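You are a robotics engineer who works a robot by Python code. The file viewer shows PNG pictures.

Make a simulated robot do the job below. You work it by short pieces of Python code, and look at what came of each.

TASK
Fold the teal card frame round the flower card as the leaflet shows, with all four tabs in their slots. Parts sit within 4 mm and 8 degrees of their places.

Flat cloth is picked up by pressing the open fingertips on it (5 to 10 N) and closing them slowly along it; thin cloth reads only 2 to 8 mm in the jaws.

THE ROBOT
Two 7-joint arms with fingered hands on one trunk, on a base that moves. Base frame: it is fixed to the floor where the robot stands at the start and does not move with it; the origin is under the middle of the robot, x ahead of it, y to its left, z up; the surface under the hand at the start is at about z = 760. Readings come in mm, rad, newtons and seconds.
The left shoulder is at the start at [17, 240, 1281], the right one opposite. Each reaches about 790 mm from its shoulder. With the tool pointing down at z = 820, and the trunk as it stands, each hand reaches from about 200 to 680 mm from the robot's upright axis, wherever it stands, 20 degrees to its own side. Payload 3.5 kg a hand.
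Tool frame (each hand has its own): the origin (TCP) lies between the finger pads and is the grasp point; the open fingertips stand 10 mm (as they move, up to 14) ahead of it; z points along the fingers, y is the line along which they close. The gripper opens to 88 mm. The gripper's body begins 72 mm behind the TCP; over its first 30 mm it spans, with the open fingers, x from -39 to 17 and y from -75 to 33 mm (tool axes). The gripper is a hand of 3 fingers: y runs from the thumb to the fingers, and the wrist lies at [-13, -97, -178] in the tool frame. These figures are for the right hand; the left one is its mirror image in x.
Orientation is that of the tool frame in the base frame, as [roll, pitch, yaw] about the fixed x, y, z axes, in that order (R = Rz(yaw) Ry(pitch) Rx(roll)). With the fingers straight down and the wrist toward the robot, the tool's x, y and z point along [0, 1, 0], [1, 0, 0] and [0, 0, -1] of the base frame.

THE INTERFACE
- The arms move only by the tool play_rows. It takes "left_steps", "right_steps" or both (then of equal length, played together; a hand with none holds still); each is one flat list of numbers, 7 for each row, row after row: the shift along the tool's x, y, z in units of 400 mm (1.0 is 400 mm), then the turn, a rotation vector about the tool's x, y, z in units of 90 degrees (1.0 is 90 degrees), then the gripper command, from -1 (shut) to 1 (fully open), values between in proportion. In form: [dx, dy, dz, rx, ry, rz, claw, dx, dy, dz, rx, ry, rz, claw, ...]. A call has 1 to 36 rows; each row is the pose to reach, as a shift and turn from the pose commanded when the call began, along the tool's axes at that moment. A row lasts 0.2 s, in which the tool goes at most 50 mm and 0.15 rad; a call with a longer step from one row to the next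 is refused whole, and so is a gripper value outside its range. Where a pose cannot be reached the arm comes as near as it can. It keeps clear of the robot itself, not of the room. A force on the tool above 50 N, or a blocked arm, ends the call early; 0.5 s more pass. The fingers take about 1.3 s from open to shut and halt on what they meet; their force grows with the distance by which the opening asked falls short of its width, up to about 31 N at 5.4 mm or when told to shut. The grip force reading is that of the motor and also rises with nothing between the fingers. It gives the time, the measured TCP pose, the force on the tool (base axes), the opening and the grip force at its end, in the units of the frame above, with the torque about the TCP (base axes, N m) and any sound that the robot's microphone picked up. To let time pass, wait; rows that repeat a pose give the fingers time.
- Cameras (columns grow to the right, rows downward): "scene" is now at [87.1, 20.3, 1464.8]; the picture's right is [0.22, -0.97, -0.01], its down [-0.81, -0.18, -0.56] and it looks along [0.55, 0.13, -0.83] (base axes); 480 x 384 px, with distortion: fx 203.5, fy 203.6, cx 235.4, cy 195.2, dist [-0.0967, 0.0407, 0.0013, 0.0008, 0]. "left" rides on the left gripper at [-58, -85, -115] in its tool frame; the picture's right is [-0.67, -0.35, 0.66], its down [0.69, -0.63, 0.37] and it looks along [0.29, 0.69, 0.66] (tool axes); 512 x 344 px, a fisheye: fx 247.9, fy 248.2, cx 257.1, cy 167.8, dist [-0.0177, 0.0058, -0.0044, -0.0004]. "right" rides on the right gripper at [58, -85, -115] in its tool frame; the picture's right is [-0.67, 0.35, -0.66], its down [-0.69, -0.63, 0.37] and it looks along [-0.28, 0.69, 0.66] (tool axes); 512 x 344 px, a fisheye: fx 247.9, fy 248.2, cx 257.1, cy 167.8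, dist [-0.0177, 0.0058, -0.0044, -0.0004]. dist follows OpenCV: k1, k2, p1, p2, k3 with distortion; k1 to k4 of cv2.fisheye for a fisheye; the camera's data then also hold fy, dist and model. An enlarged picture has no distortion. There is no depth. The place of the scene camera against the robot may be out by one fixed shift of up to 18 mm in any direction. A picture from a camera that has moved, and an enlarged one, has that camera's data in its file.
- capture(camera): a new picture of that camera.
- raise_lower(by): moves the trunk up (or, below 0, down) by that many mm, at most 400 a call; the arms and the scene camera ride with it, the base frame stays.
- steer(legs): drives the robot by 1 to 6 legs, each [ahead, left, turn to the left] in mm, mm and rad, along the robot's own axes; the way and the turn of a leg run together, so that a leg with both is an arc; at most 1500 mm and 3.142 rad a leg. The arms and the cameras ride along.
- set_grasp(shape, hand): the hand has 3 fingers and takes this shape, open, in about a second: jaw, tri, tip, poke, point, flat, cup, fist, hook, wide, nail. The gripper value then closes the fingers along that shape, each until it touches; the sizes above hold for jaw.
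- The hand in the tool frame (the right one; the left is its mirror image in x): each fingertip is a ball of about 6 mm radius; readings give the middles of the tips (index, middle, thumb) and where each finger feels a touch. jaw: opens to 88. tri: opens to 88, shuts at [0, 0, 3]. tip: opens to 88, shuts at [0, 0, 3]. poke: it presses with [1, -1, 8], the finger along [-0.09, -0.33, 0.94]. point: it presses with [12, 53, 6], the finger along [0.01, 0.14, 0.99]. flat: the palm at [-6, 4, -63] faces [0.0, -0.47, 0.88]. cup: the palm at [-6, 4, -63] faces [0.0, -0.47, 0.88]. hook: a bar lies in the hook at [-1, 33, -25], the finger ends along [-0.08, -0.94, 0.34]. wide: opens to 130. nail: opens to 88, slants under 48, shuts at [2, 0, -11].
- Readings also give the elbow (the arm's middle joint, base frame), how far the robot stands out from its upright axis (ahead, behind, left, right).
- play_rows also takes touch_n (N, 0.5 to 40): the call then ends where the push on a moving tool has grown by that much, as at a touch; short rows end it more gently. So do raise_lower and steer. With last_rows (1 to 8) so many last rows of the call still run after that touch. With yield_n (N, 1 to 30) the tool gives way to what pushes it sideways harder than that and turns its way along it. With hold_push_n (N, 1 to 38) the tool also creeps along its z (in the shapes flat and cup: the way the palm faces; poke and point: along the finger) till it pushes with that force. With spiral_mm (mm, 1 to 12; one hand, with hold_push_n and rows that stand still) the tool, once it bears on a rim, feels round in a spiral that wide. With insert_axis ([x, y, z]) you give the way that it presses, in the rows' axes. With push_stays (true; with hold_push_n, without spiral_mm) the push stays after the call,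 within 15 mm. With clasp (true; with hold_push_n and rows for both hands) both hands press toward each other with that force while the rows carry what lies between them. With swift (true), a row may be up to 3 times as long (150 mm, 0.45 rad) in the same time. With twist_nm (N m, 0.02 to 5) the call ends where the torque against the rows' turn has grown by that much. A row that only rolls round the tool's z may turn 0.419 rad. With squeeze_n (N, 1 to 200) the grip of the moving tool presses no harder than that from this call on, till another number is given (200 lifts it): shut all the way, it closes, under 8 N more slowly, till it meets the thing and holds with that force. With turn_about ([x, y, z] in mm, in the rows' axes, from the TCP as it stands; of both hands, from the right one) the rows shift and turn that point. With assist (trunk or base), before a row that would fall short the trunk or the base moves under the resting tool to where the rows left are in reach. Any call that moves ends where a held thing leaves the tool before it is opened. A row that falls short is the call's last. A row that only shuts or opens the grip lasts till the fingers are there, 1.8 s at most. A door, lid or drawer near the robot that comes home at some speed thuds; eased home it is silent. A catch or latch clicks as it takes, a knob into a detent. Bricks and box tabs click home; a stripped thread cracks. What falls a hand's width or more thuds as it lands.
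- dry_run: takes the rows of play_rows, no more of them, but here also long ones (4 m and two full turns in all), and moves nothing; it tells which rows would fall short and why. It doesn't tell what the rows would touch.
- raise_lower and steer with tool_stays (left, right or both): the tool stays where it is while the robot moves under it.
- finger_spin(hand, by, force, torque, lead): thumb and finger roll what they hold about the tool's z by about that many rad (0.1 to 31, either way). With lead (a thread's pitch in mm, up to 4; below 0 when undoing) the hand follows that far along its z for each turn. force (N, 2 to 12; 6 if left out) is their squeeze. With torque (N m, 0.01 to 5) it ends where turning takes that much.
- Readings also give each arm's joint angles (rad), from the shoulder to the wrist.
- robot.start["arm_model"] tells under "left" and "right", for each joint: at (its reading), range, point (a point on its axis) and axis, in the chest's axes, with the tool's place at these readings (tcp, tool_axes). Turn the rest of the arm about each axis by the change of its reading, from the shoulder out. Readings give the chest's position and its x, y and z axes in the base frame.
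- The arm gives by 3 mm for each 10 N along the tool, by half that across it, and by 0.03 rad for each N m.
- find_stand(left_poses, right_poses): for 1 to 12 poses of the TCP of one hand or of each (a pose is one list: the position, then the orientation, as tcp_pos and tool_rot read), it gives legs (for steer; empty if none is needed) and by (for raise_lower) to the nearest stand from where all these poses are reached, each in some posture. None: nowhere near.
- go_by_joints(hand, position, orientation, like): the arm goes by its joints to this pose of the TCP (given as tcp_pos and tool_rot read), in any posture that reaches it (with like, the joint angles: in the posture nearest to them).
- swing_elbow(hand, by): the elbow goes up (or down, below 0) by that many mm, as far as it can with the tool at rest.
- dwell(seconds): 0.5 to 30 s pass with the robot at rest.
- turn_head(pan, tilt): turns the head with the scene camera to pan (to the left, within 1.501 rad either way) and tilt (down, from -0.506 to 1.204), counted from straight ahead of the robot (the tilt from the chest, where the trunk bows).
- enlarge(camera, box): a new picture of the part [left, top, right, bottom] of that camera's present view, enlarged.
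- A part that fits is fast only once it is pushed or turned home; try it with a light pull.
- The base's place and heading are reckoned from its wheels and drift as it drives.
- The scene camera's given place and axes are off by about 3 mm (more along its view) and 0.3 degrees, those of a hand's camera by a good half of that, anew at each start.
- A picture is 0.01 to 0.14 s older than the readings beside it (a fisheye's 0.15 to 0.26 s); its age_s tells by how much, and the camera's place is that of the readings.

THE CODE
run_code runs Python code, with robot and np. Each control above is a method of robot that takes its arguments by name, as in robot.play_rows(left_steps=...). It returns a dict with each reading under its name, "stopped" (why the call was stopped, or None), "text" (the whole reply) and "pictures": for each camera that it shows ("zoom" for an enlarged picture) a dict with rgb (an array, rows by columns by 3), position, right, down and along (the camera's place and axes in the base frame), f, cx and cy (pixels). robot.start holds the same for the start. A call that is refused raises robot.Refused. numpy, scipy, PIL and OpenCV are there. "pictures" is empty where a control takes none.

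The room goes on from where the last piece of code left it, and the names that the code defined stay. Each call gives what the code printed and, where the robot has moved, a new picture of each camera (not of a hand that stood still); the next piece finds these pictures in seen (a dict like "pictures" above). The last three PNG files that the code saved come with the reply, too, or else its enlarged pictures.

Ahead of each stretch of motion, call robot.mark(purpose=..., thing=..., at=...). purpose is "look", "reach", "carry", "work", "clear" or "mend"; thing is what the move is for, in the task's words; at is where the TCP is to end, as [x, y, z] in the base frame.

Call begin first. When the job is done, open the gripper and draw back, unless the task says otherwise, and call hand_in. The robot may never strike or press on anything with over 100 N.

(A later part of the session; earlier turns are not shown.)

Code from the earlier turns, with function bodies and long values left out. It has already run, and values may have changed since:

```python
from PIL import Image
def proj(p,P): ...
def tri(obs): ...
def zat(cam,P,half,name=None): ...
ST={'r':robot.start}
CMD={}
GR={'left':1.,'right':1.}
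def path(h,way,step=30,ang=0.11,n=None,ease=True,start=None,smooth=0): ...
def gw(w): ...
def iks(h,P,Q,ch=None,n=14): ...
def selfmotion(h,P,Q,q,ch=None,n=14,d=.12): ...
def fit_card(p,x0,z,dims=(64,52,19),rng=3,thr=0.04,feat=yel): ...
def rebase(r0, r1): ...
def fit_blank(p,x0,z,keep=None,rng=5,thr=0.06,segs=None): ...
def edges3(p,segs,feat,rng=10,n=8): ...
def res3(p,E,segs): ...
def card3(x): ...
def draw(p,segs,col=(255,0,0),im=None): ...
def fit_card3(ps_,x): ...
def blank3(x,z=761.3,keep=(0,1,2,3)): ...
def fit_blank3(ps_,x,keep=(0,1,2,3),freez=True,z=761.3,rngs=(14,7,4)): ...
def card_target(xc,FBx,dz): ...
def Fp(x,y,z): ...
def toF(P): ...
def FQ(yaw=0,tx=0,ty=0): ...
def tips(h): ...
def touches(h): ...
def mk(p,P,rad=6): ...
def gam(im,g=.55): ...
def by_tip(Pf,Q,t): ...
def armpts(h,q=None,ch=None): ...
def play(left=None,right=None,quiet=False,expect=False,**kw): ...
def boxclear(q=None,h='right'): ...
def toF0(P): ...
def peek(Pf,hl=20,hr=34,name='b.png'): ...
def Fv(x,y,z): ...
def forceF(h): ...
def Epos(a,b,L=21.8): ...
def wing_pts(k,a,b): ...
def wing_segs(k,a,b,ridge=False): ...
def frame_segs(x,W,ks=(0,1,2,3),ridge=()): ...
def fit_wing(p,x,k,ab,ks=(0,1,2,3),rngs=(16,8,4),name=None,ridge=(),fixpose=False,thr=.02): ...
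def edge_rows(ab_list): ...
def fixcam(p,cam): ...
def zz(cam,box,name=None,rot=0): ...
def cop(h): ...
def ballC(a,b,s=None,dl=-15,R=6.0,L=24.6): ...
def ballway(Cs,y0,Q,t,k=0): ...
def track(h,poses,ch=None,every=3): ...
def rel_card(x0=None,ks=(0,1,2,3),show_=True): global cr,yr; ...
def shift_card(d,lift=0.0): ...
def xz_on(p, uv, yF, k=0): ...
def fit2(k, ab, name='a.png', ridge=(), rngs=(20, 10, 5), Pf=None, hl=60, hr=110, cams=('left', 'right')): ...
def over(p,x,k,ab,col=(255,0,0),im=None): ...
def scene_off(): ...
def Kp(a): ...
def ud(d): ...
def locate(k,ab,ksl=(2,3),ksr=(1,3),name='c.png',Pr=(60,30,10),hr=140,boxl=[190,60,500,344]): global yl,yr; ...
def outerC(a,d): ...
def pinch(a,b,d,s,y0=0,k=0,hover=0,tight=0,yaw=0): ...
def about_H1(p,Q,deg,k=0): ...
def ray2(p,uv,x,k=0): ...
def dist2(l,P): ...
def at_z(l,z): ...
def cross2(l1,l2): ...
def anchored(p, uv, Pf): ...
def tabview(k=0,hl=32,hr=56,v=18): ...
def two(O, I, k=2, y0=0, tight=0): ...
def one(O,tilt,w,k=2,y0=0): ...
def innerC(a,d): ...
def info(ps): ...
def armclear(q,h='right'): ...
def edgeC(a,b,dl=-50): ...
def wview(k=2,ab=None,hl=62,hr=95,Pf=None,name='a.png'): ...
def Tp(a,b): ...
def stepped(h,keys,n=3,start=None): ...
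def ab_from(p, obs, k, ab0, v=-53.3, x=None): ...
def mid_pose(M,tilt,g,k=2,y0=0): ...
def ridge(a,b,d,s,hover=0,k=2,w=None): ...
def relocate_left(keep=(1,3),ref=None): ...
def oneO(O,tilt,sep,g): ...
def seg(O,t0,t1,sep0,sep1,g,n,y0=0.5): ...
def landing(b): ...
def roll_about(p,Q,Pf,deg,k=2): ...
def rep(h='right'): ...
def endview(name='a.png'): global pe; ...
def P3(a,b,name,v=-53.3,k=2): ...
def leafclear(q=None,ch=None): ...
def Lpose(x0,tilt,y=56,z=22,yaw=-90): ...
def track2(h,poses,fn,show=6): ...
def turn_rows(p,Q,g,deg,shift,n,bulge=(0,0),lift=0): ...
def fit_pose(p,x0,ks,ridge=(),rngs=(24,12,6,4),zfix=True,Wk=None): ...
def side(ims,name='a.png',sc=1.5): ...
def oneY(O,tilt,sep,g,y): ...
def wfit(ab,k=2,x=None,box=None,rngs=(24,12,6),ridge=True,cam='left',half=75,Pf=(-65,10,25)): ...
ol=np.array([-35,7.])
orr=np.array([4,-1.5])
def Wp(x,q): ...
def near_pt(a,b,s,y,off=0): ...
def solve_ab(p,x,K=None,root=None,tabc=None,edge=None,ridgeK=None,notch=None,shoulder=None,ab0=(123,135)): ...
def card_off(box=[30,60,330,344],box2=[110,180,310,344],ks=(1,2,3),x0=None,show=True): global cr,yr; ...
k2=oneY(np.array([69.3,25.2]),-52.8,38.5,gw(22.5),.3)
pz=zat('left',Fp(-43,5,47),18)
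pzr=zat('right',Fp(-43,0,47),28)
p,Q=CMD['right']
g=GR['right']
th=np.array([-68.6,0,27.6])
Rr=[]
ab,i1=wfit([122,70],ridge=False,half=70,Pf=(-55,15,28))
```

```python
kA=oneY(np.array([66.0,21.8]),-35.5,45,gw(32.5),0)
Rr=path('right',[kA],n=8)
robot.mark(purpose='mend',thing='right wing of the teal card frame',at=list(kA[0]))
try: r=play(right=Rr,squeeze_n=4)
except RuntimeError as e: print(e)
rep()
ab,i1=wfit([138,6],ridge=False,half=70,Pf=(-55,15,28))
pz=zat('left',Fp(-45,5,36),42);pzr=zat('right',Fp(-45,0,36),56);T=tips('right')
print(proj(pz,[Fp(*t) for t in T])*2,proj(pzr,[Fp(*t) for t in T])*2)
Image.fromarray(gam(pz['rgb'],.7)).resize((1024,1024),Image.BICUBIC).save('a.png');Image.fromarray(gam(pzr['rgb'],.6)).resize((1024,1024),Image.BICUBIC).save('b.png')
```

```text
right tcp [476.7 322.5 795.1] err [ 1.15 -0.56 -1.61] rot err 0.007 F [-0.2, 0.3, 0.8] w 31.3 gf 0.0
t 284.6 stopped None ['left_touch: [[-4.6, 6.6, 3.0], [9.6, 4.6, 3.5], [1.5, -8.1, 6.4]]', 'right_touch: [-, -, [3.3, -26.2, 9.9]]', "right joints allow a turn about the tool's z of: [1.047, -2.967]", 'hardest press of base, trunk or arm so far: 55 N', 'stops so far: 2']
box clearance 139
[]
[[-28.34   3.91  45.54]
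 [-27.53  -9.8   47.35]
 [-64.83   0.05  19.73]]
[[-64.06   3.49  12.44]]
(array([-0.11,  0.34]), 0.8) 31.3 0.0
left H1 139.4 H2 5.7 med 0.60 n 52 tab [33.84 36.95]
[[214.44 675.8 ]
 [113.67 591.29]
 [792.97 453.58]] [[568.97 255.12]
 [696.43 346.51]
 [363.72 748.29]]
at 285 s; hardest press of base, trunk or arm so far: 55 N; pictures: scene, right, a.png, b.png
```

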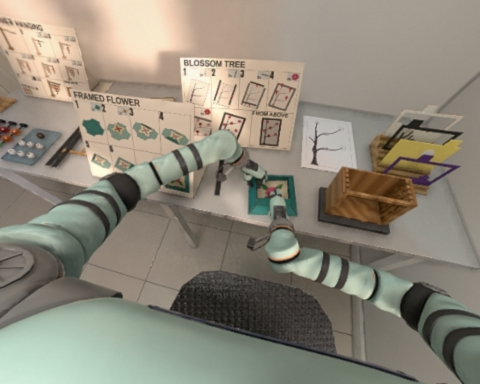

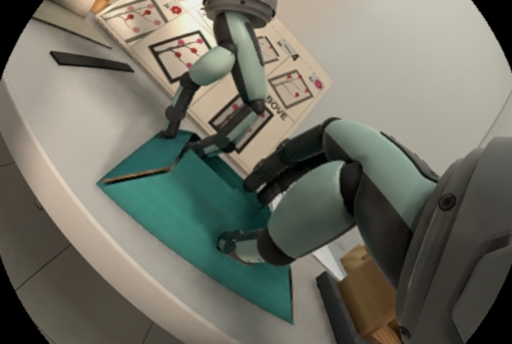

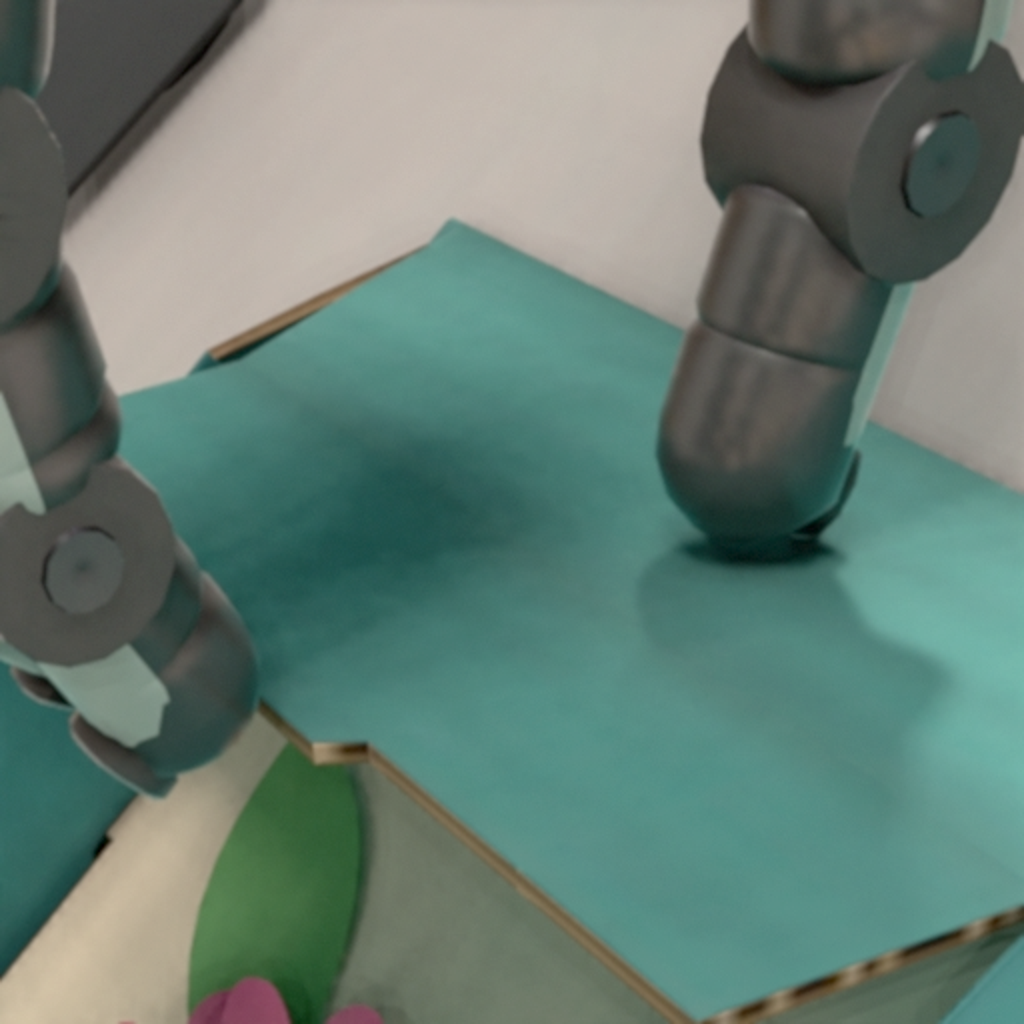

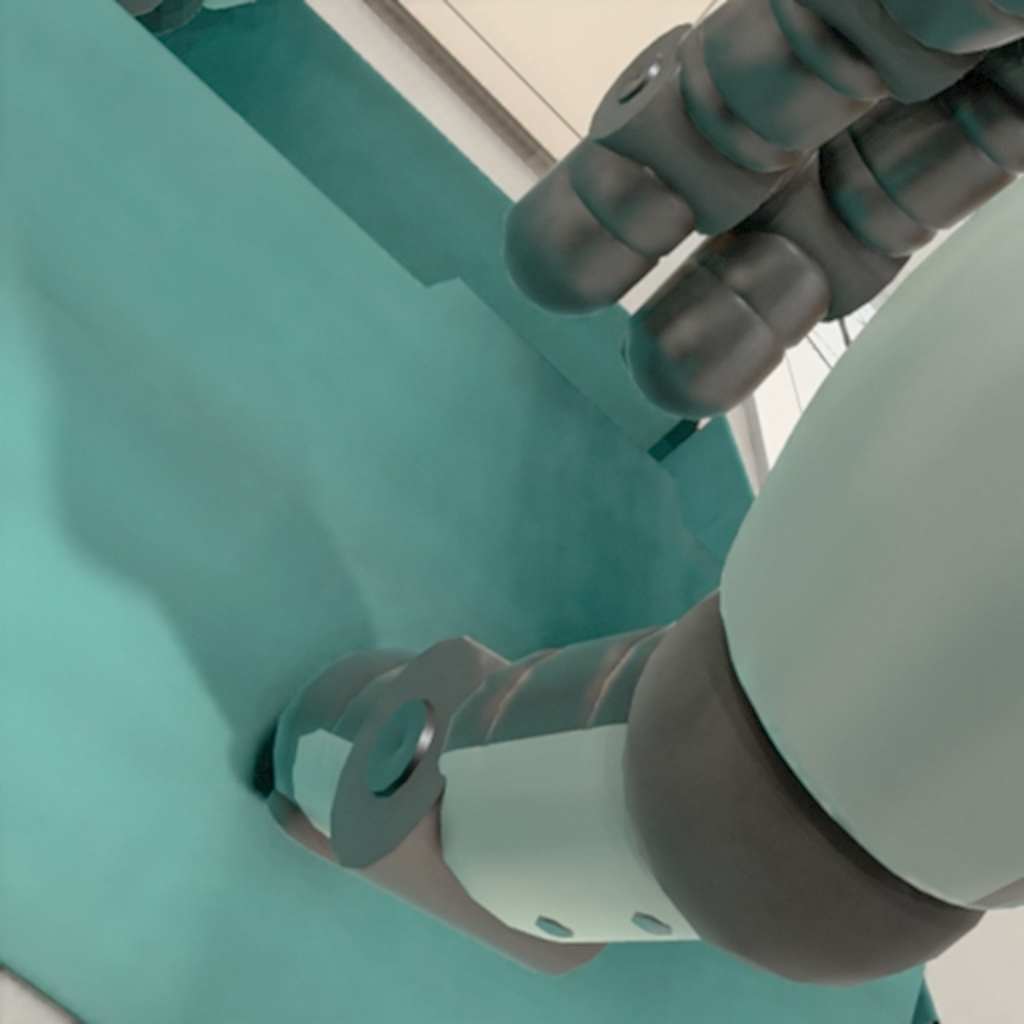

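```python
def T3(ul,ur): 
    X,res=tri([(pz,(np.array(ul)-ol)/2),(pzr,(np.array(ur)-orr)/2)]);return toF(X),res
ol=np.array([-38,8.]);orr=np.array([3,-2.])
e,res=T3((315,744),(458,278));b,res2=T3((175,690),(572,245));t_,res3_=T3((757,453),(365,742))
print(e,res,b,res2,t_,res3_)
v=np.array([-(b[0]-e[0]),b[2]-e[2]]);print('along',v@ud(145),'normal',v@ud(55))
```

```text
[-31.57   9.8   38.39] [0.05 0.05] [-28.01   4.4   45.8 ] [0.15 0.15] [-65.2    0.45  20.19] [0.17 0.17]
along 7.168219435244338 normal 4.035619800363088
at 285 s; hardest press of base, trunk or arm so far: 55 N; pictures: none, as the robot has not moved
```

```python
p,Q=CMD['right'];g=gw(21)
p1,Q1=roll_about(p,Q,toF(p),2);p1=p1-Q[:,1]*2.0
Rr=[((p+p1)/2,Q1,gw(28)),(p1,Q1,g),(p1,Q1,g)]
robot.mark(purpose='work',thing='right wing of the teal card frame',at=list(p1))
try: r=play(right=Rr,squeeze_n=3.5)
except RuntimeError as e_: print(e_)
rep()
ab,i1=wfit([138,8],ridge=False,half=70,Pf=(-55,15,28))
pz=zat('left',Fp(-36,5,39),20);pzr=zat('right',Fp(-36,0,39),28)
side([gam(pz['rgb'],.65),gam(pzr['rgb'],.55)],sc=1.8)
```

```text
right tcp [475.9 321.2 795.1] err [ 1.92 -1.44 -0.45] rot err 0.006 F [-0.4, 0.3, -0.2] w 25.3 gf 3.1
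t 285.7 stopped None ['left_touch: [[-4.9, 6.0, 2.8], [9.4, 5.7, 2.3], [2.1, -7.6, 6.0]]', 'right_touch: [[5.7, 15.4, 8.8], -, -]', "right joints allow a turn about the tool's z of: [1.047, -2.967]", 'hardest press of base, trunk or arm so far: 55 N', 'stops so far: 2']
box clearance 139
[]
[[-35.16   4.35  42.35]
 [-32.38 -10.24  44.01]
 [-63.03  -0.62  25.04]]
[[-31.91   4.88  36.94]]
(array([-0.31,  0.39]), -0.2) 25.3 3.1
left H1 139.5 H2 2.5 med 0.41 n 41 tab [34.64 38.04]
at 286 s; hardest press of base, trunk or arm so far: 55 N; pictures: scene, right, a.png
```

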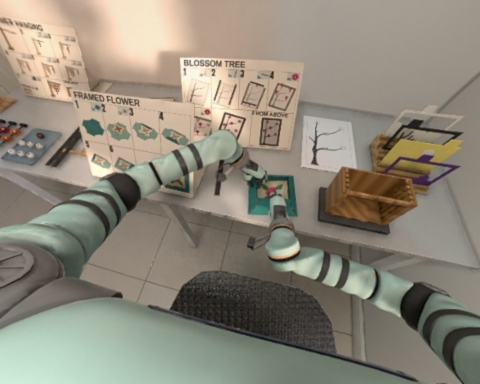

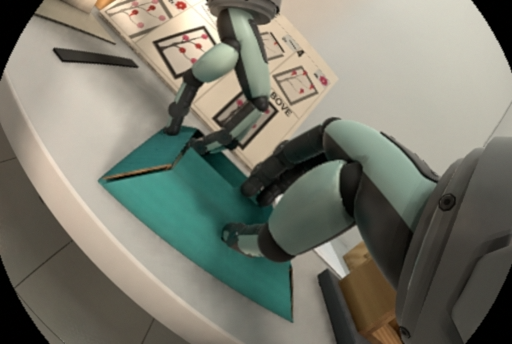

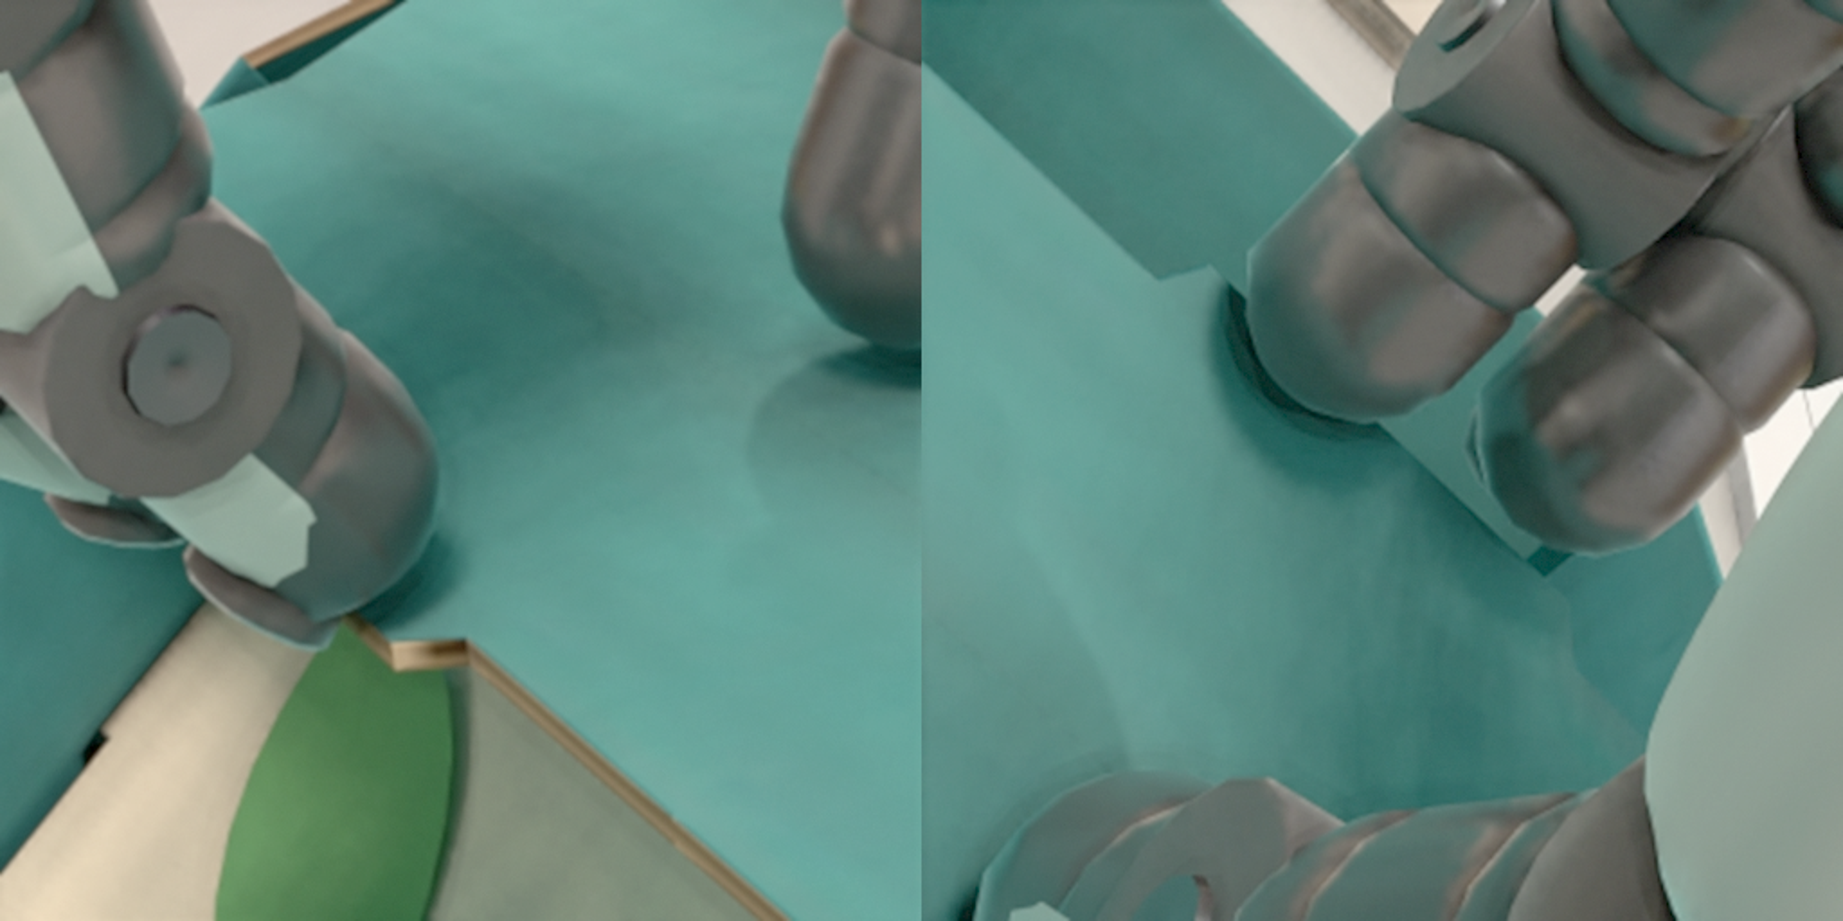

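```python
p,Q=CMD['right'];g=GR['right'];I0=np.array([-35.0,0,42.5])
def via_I(I,dt):
    p1,Q1=roll_about(p,Q,I0,dt);return (p1+Fv(-I[0]-I0[0],0,I[1]-I0[2]),Q1,g)
keys=[via_I((38.6,40.0),8.5),via_I((38.8,36.0),17)]
Rr=path('right',keys,n=7,ease=False)
info([(p,Q,g)]+keys)
try: r=play(right=Rr,squeeze_n=7)
except RuntimeError as e_: print(e_)
rep()
ab,i1=wfit([126,45],ridge=False,half=70,Pf=(-55,15,28));side([i1],sc=2)
```

```text
[-51.05   1.    36.15] tilt -33 w 21.0
    [-55.42   1.    36.09] tilt -25 w 21.0
    [-56.01   1.    34.62] tilt -16 w 21.0
right tcp [473.8 321.7 796.3] err [ 1.02 -0.61  0.77] rot err 0.016 F [-0.5, 0.6, 1.0] w 21.7 gf 0.1
t 286.7 stopped stopped in row 3 (right hand): the held thing left the tool; the commanded pose is now the measured one ['left_touch: [[-4.7, 6.2, 2.6], [9.1, 4.9, 3.4], [1.4, -8.1, 5.7]]', 'right_touch: [-, [-12.9, 15.7, 9.9], -]', "right joints allow a turn about the tool's z of: [0.873, -3.142]", 'hardest press of base, trunk or arm so far: 55 N', 'stops so far: 2', 'stopped in row 3 (right hand): the held thing left the tool; the commanded pose is now the measured one']
box clearance 137
STOP: stopped in row 3 (right hand): the held thing left the tool; the commanded pose is now the measured one
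[]
[[-34.54   5.27  42.98]
 [-35.04  -8.92  41.68]
 [-63.89  -0.55  26.42]]
[[-32.89 -12.7   36.2 ]]
(array([-0.32,  0.71]), 1.0) 21.7 0.1
left H1 138.6 H2 11.9 med 0.33 n 46 tab [32.94 35.39]
at 287 s; hardest press of base, trunk or arm so far: 55 N; pictures: scene, right, a.png
```

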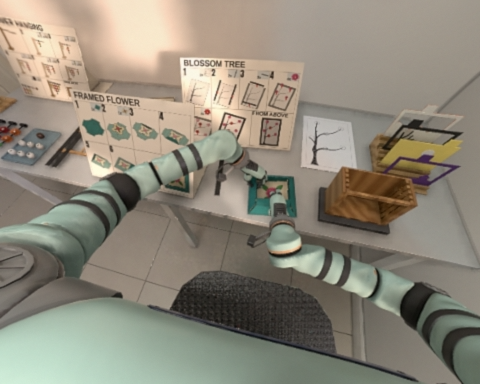

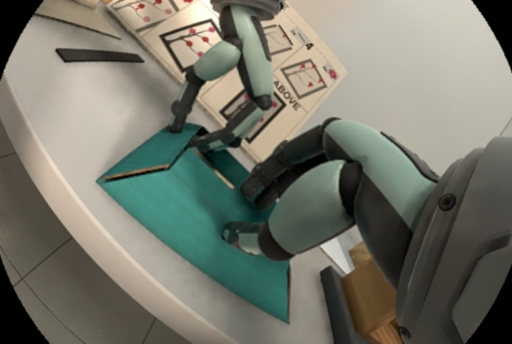

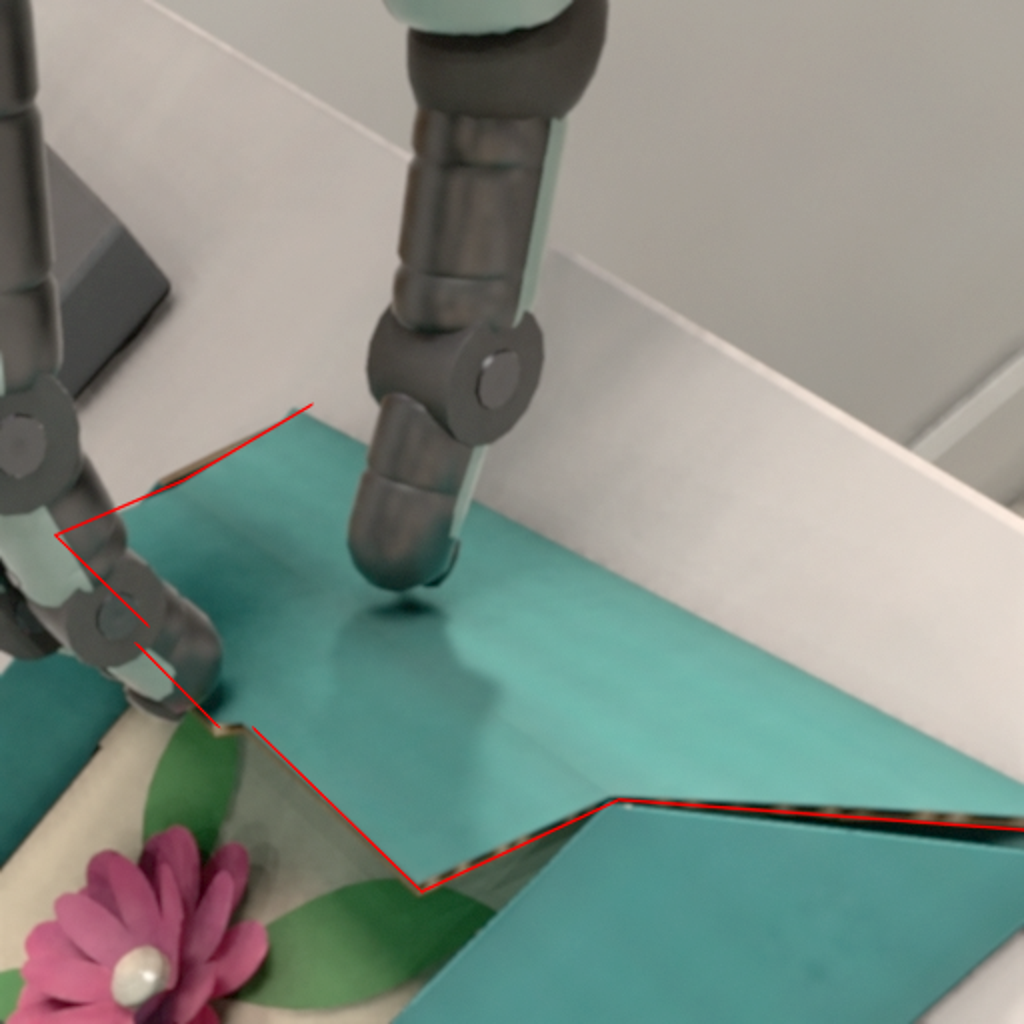

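```python
pz=zat('left',Fp(-34,2,37),16);pzr=zat('right',Fp(-35,-3,38),24)
side([gam(pz['rgb'],.6),gam(pzr['rgb'],.5)],sc=1.9);info([(*CMD['right'],GR['right'])]);print(ST['r']['right_fingertips'])
```

```text
[-51.47   0.14  36.9 ] tilt -30 w 21.0
[[5.1, 17.7, 3.3], [-9.1, 16.6, 4.1], [-0.7, -16.0, 2.8]]
at 287 s; hardest press of base, trunk or arm so far: 55 N; pictures: a.png
```

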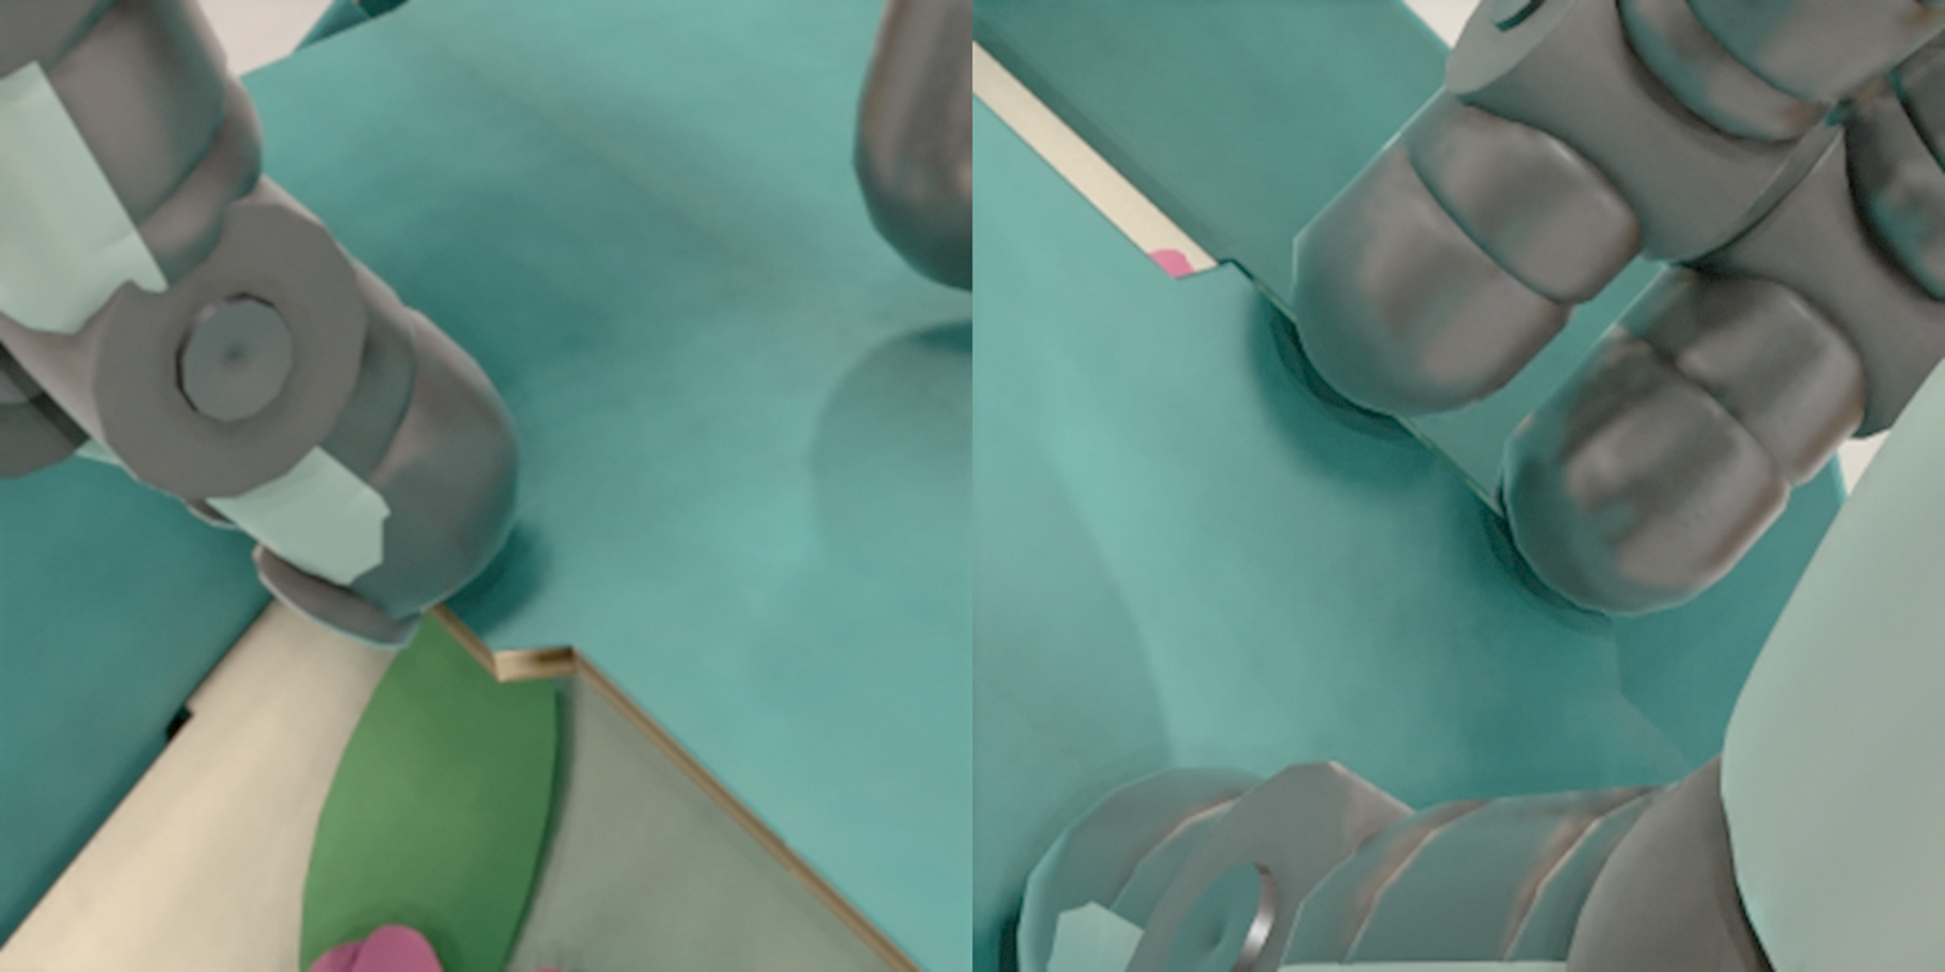

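```python
p,Q=CMD['right'];g=GR['right'];I0=np.array([-34.8,0,42.3])
keys=[via_I((39.6,39.6),7)]
keys=[(k_[0]+Fv(0,1.2,0),k_[1],k_[2]) for k_ in keys]
Rr=path('right',keys,n=5,ease=False)
try: r=play(right=Rr,squeeze_n=8)
except RuntimeError as e_: print(e_)
rep()
ab,i1=wfit([131,30],ridge=False,half=70,Pf=(-55,15,28));side([i1],sc=2)
```

```text
right tcp [467.9 320.6 796.6] err [-0.44 -0.85  0.93] rot err 0.005 F [0.3, -0.6, 0.6] w 22.2 gf 0.0
t 288.2 stopped None ['left_touch: [[-4.7, 5.9, 3.3], [9.0, 4.8, 3.4], [2.7, -7.8, 5.9]]', "right joints allow a turn about the tool's z of: [0.873, -3.142]", 'hardest press of base, trunk or arm so far: 55 N', 'stops so far: 2']
box clearance 134
[]
[[-42.33   5.32  41.18]
 [-41.23  -8.67  40.82]
 [-72.13   0.56  28.54]]
[]
(array([ 0.13, -0.66]), 0.6) 22.2 0.0
left H1 139.0 H2 13.2 med 0.25 n 43 tab [32.42 34.54]
at 288 s; hardest press of base, trunk or arm so far: 55 N; pictures: scene, right, a.png
```

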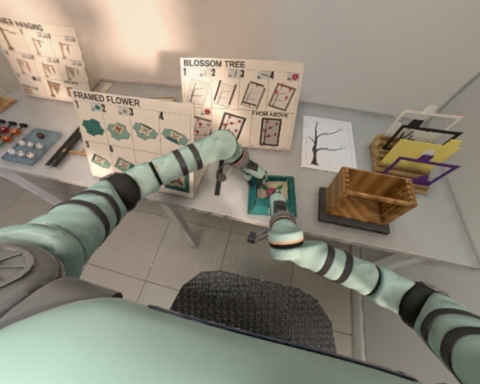

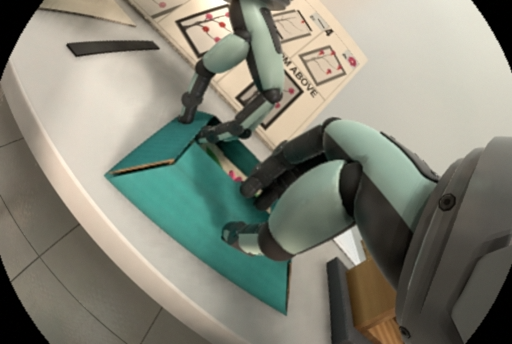

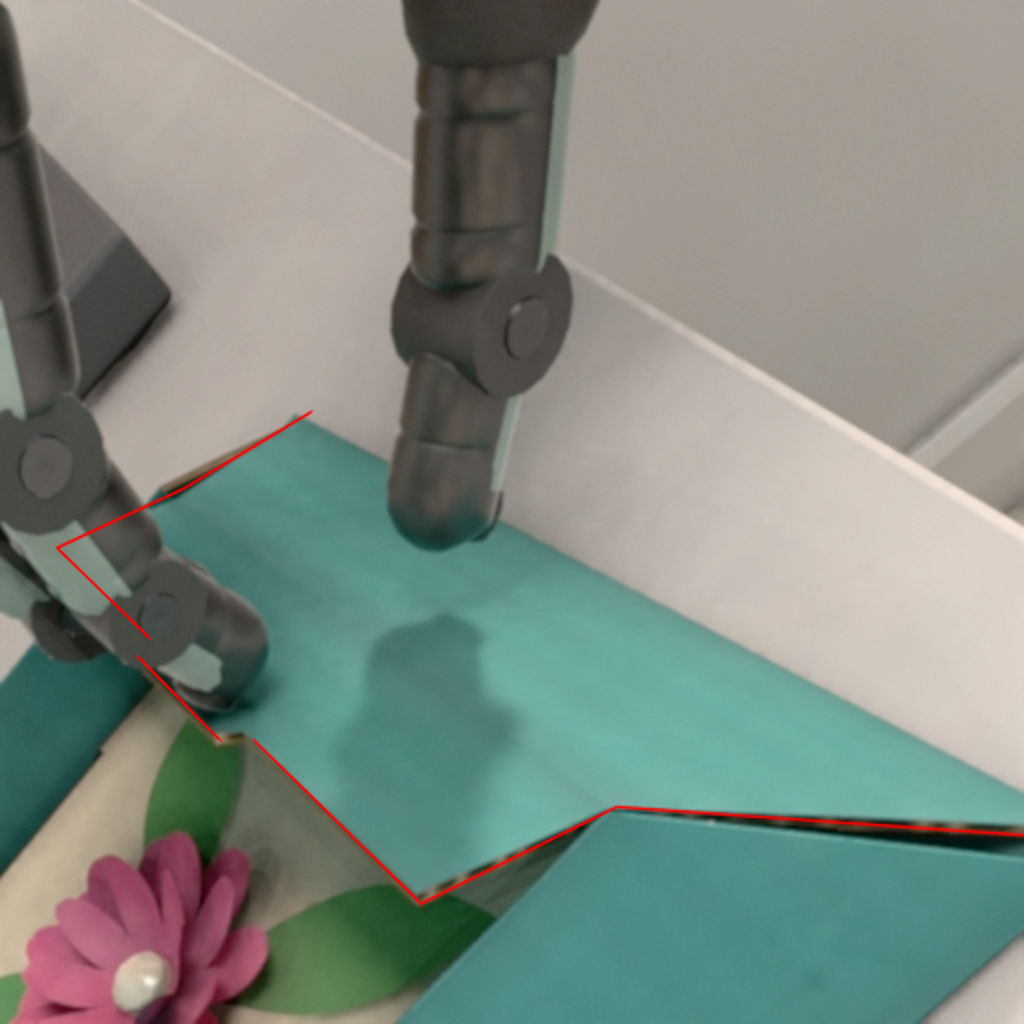

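```python
kA=oneY(np.array([70.2,24.2]),-43.0,46,gw(33.5),1.0)
Rr=path('right',[kA],n=7)
robot.mark(purpose='mend',thing='right wing of the teal card frame',at=list(kA[0]))
try: r=play(right=Rr,squeeze_n=4)
except RuntimeError as e_: print(e_)
rep()
ab,i1=wfit([128,4],ridge=False,half=70,Pf=(-55,15,28))
pz=zat('left',Fp(-52,5,42),42);pzr=zat('right',Fp(-52,0,42),56);T=tips('right')
print(proj(pz,[Fp(*t) for t in T])*2,proj(pzr,[Fp(*t) for t in T])*2)
Image.fromarray(gam(pz['rgb'],.7)).resize((1024,1024),Image.BICUBIC).save('a.png');Image.fromarray(gam(pzr['rgb'],.6)).resize((1024,1024),Image.BICUBIC).save('b.png')
```

```text
right tcp [469.6 322.7 802.3] err [0.1  0.25 0.82] rot err 0.007 F [-0.6, -0.2, 0.7] w 35.4 gf 0.1
t 290.0 stopped None ['left_touch: [[-5.1, 6.3, 3.3], [9.2, 5.4, 3.0], [2.3, -7.9, 6.3]]', 'right_touch: [-, -, [2.8, -27.0, 10.4]]', "right joints allow a turn about the tool's z of: [1.047, -2.793]", 'hardest press of base, trunk or arm so far: 55 N', 'stops so far: 2']
box clearance 150
[]
[[-36.42   7.61  56.21]
 [-36.71  -6.4   55.29]
 [-71.45   2.31  25.64]]
[[-68.05   4.88  16.93]]
(array([-0.63, -0.04]), 0.7) 35.4 0.1
left H1 130.3 H2 -1.4 med 0.39 n 49 tab [42.4  45.85]
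[[195.35 645.89]
 [129.28 581.36]
 [790.12 489.93]] [[558.41 192.11]
 [665.58 315.71]
 [363.54 709.87]]
at 290 s; hardest press of base, trunk or arm so far: 55 N; pictures: scene, right, a.png, b.png
```

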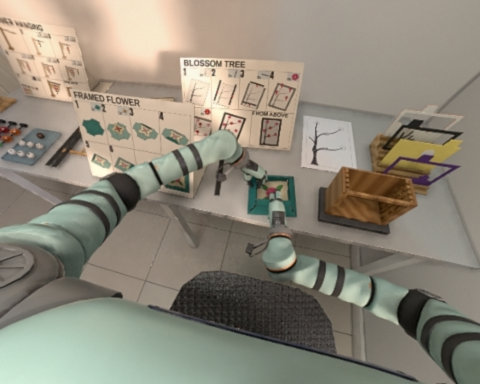

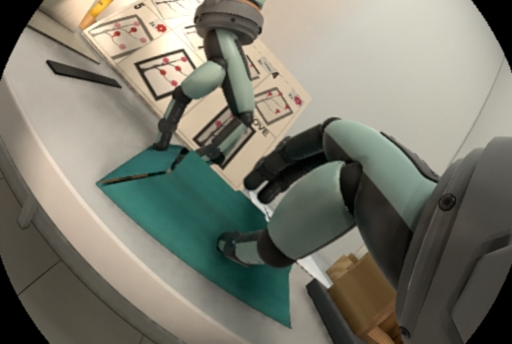

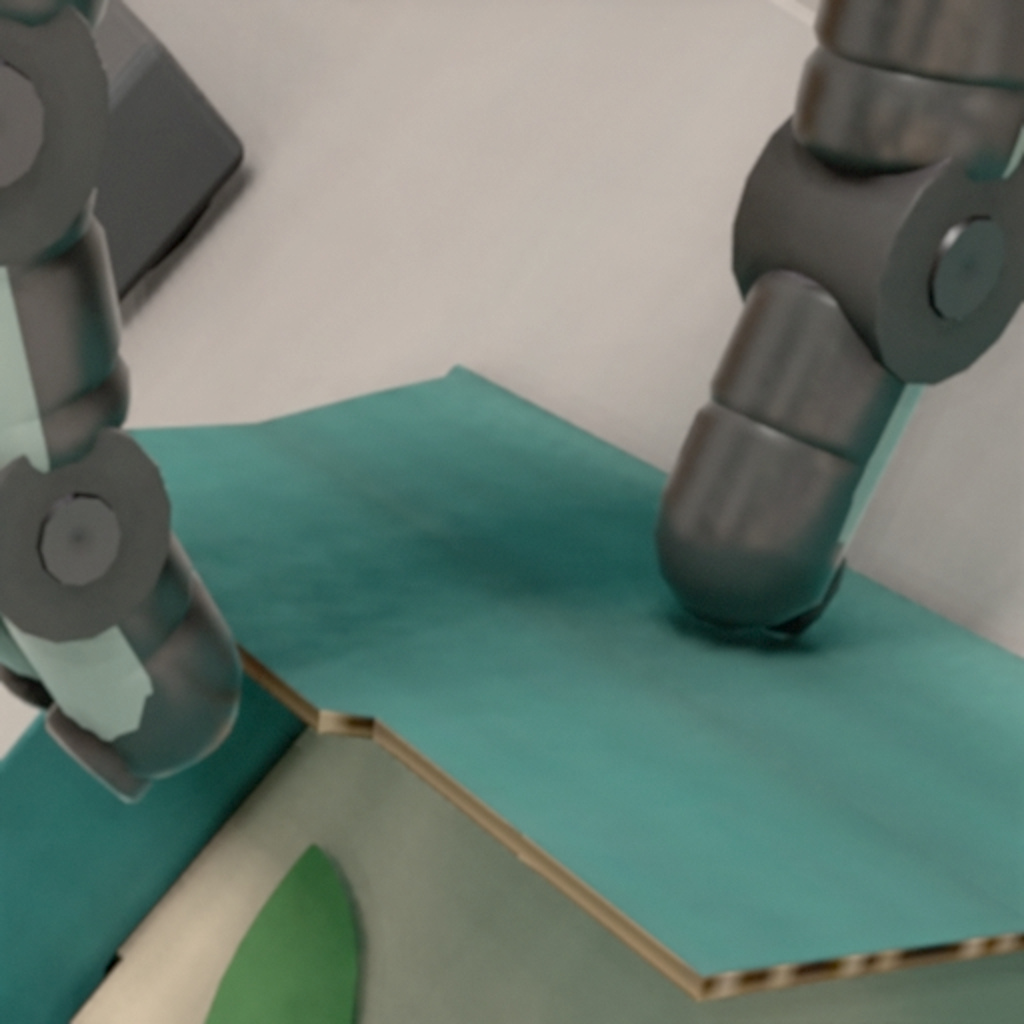

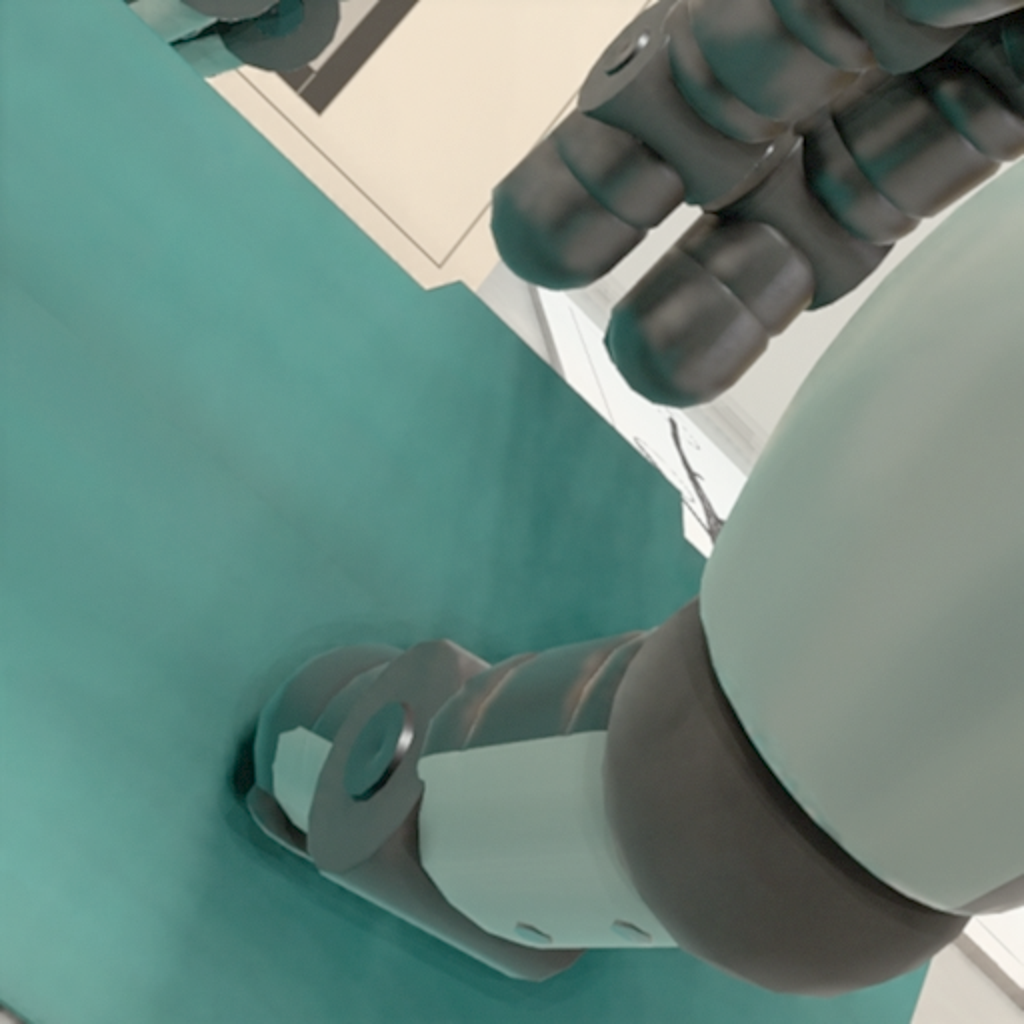

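```python
ol=np.array([-38,44.]);orr=np.array([3,15.])
e,res=T3((320,712),(462,281));b,res2=T3((155,692),(560,222));t_,res3_=T3((750,540),(352,738))
print(e,res,b,res2,t_,res3_)
v=np.array([-(b[0]-e[0]),b[2]-e[2]]);print('along tool y',v@ud(137),'normal',v@ud(47))
```

```text
[-42.33  10.52  47.46] [0.4 0.4] [-36.22   6.62  55.46] [0.21 0.21] [-71.25   2.01  24.65] [0.44 0.44]
along tool y 9.926347689225377 normal 1.6794908640617696
at 290 s; hardest press of base, trunk or arm so far: 55 N; pictures: none, as the robot has not moved
```

```python
p,Q=CMD['right'];g=gw(25.5)
p1,Q1=roll_about(p,Q,np.array([-71,0,25.]),2);p1=p1-Q[:,1]*1.8
Rr=[((p+p1)/2,Q1,GR['right']),(p1,Q1,g),(p1,Q1,g)]
robot.mark(purpose='work',thing='right wing of the teal card frame',at=list(p1))
try: r=play(right=Rr,squeeze_n=4)
except RuntimeError as e_: print(e_)
rep();print(ST['r']['right_fingertips'])
ab,i1=wfit([128,8],ridge=False,half=70,Pf=(-55,15,28))
pz=zat('left',Fp(-43,5,47),20);pzr=zat('right',Fp(-43,0,47),28)
side([gam(pz['rgb'],.65),gam(pzr['rgb'],.55)],sc=1.8)
```

```text
right tcp [469.9 322.8 798.3] err [ 1.1   0.54 -1.4 ] rot err 0.001 F [0.3, 0.0, -0.8] w 24.3 gf 0.0
t 291.9 stopped stopped in row 3 (right hand): the held thing left the tool; the commanded pose is now the measured one ['left_touch: [[-5.3, 6.3, 2.3], [8.9, 5.9, 3.2], [1.4, -8.3, 5.9]]', "right joints allow a turn about the tool's z of: [1.047, -2.793]", 'hardest press of base, trunk or arm so far: 55 N', 'stops so far: 2', 'stopped in row 3 (right hand): the held thing left the tool; the commanded pose is now the measured one']
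box clearance 149
STOP: stopped in row 3 (right hand): the held thing left the tool; the commanded pose is now the measured one
[]
[[-38.24   7.64  49.55]
 [-38.89  -6.86  48.47]
 [-67.37   2.82  23.62]]
[]
(array([ 0.29, -0.08]), -0.8) 24.3 0.0
[[5.4, 19.6, 2.9], [-9.1, 18.4, 3.3], [0.6, -19.4, 3.4]]
left H1 133.7 H2 0.9 med 0.30 n 41 tab [39.12 42.91]
at 292 s; hardest press of base, trunk or arm so far: 55 N; pictures: scene, right, a.png
```

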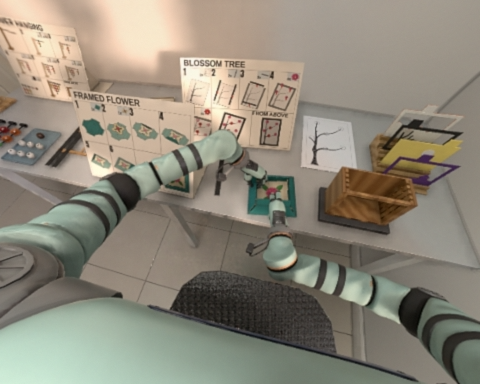

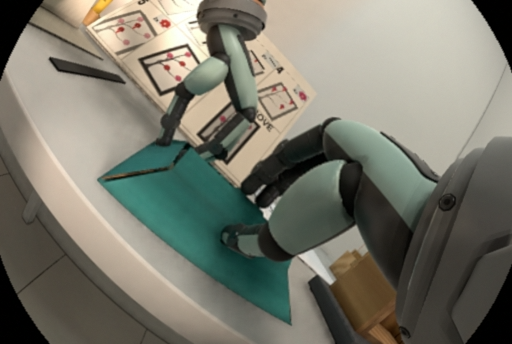

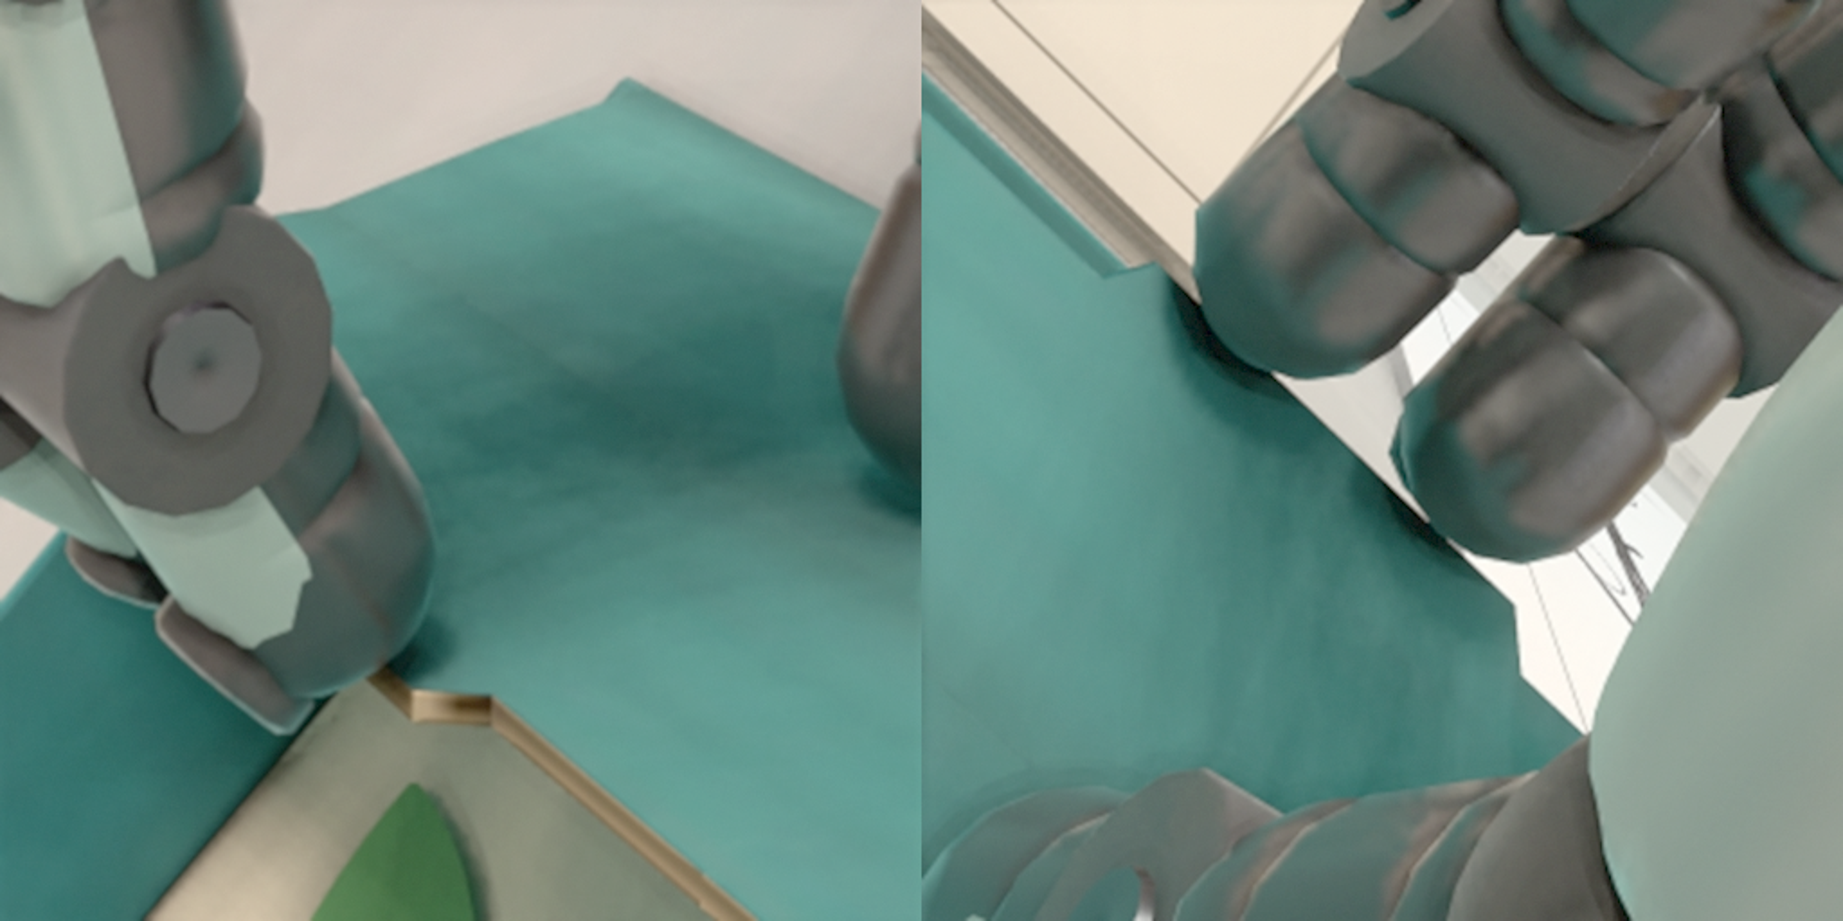

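```python
p,Q=CMD['right']
p1,Q1=roll_about(p,Q,np.array([-67.4,0,23.6]),3.5);p1=p1+[0,0,.6]
Rr=[(p,Q,gw(31)),((p+p1)/2,Q1,gw(31)),(p1,Q1,gw(31)),(p1,Q1,gw(23)),(p1,Q1,gw(23))]
try: r=play(right=Rr,squeeze_n=3.5)
except RuntimeError as e_: print(e_)
rep();print(ST['r']['right_fingertips'],ST['r'].get('right_touch'))
ab,i1=wfit([132,5],ridge=False,half=70,Pf=(-55,15,28))
pz=zat('left',Fp(-40,5,44),20);pzr=zat('right',Fp(-40,0,44),28)
side([gam(pz['rgb'],.65),gam(pzr['rgb'],.55)],sc=1.8)
```

```text
right tcp [470.4 323.1 798.8] err [-0.38  0.06  0.69] rot err 0.006 F [-1.0, -0.1, 1.2] w 25.9 gf 3.5
t 294.2 stopped None ['left_touch: [[-4.9, 6.6, 1.9], [8.9, 4.8, 3.1], [0.7, -8.4, 6.6]]', 'right_touch: [[4.6, 14.3, 1.5], [-8.8, 13.6, 1.9], [3.3, -20.4, 10.8]]', "right joints allow a turn about the tool's z of: [1.047, -2.967]", 'hardest press of base, trunk or arm so far: 55 N', 'stops so far: 2']
box clearance 146
[]
[[-37.09   7.79  49.07]
 [-37.49  -6.52  49.57]
 [-66.7    1.91  27.53]]
[[-42.15   6.98  46.95]
 [-42.43  -6.41  46.15]
 [-63.98   5.75  18.42]]
(array([-0.99,  0.17]), 1.2) 25.9 3.5
[[5.4, 19.6, 2.9], [-8.9, 19.6, 2.2], [-0.5, -17.0, 1.9]] [[4.6, 14.3, 1.5], [-8.8, 13.6, 1.9], [3.3, -20.4, 10.8]]
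left H1 129.5 H2 2.8 med 0.40 n 30 tab [41.65 45.2 ]
at 294 s; hardest press of base, trunk or arm so far: 55 N; pictures: scene, right, a.png
```

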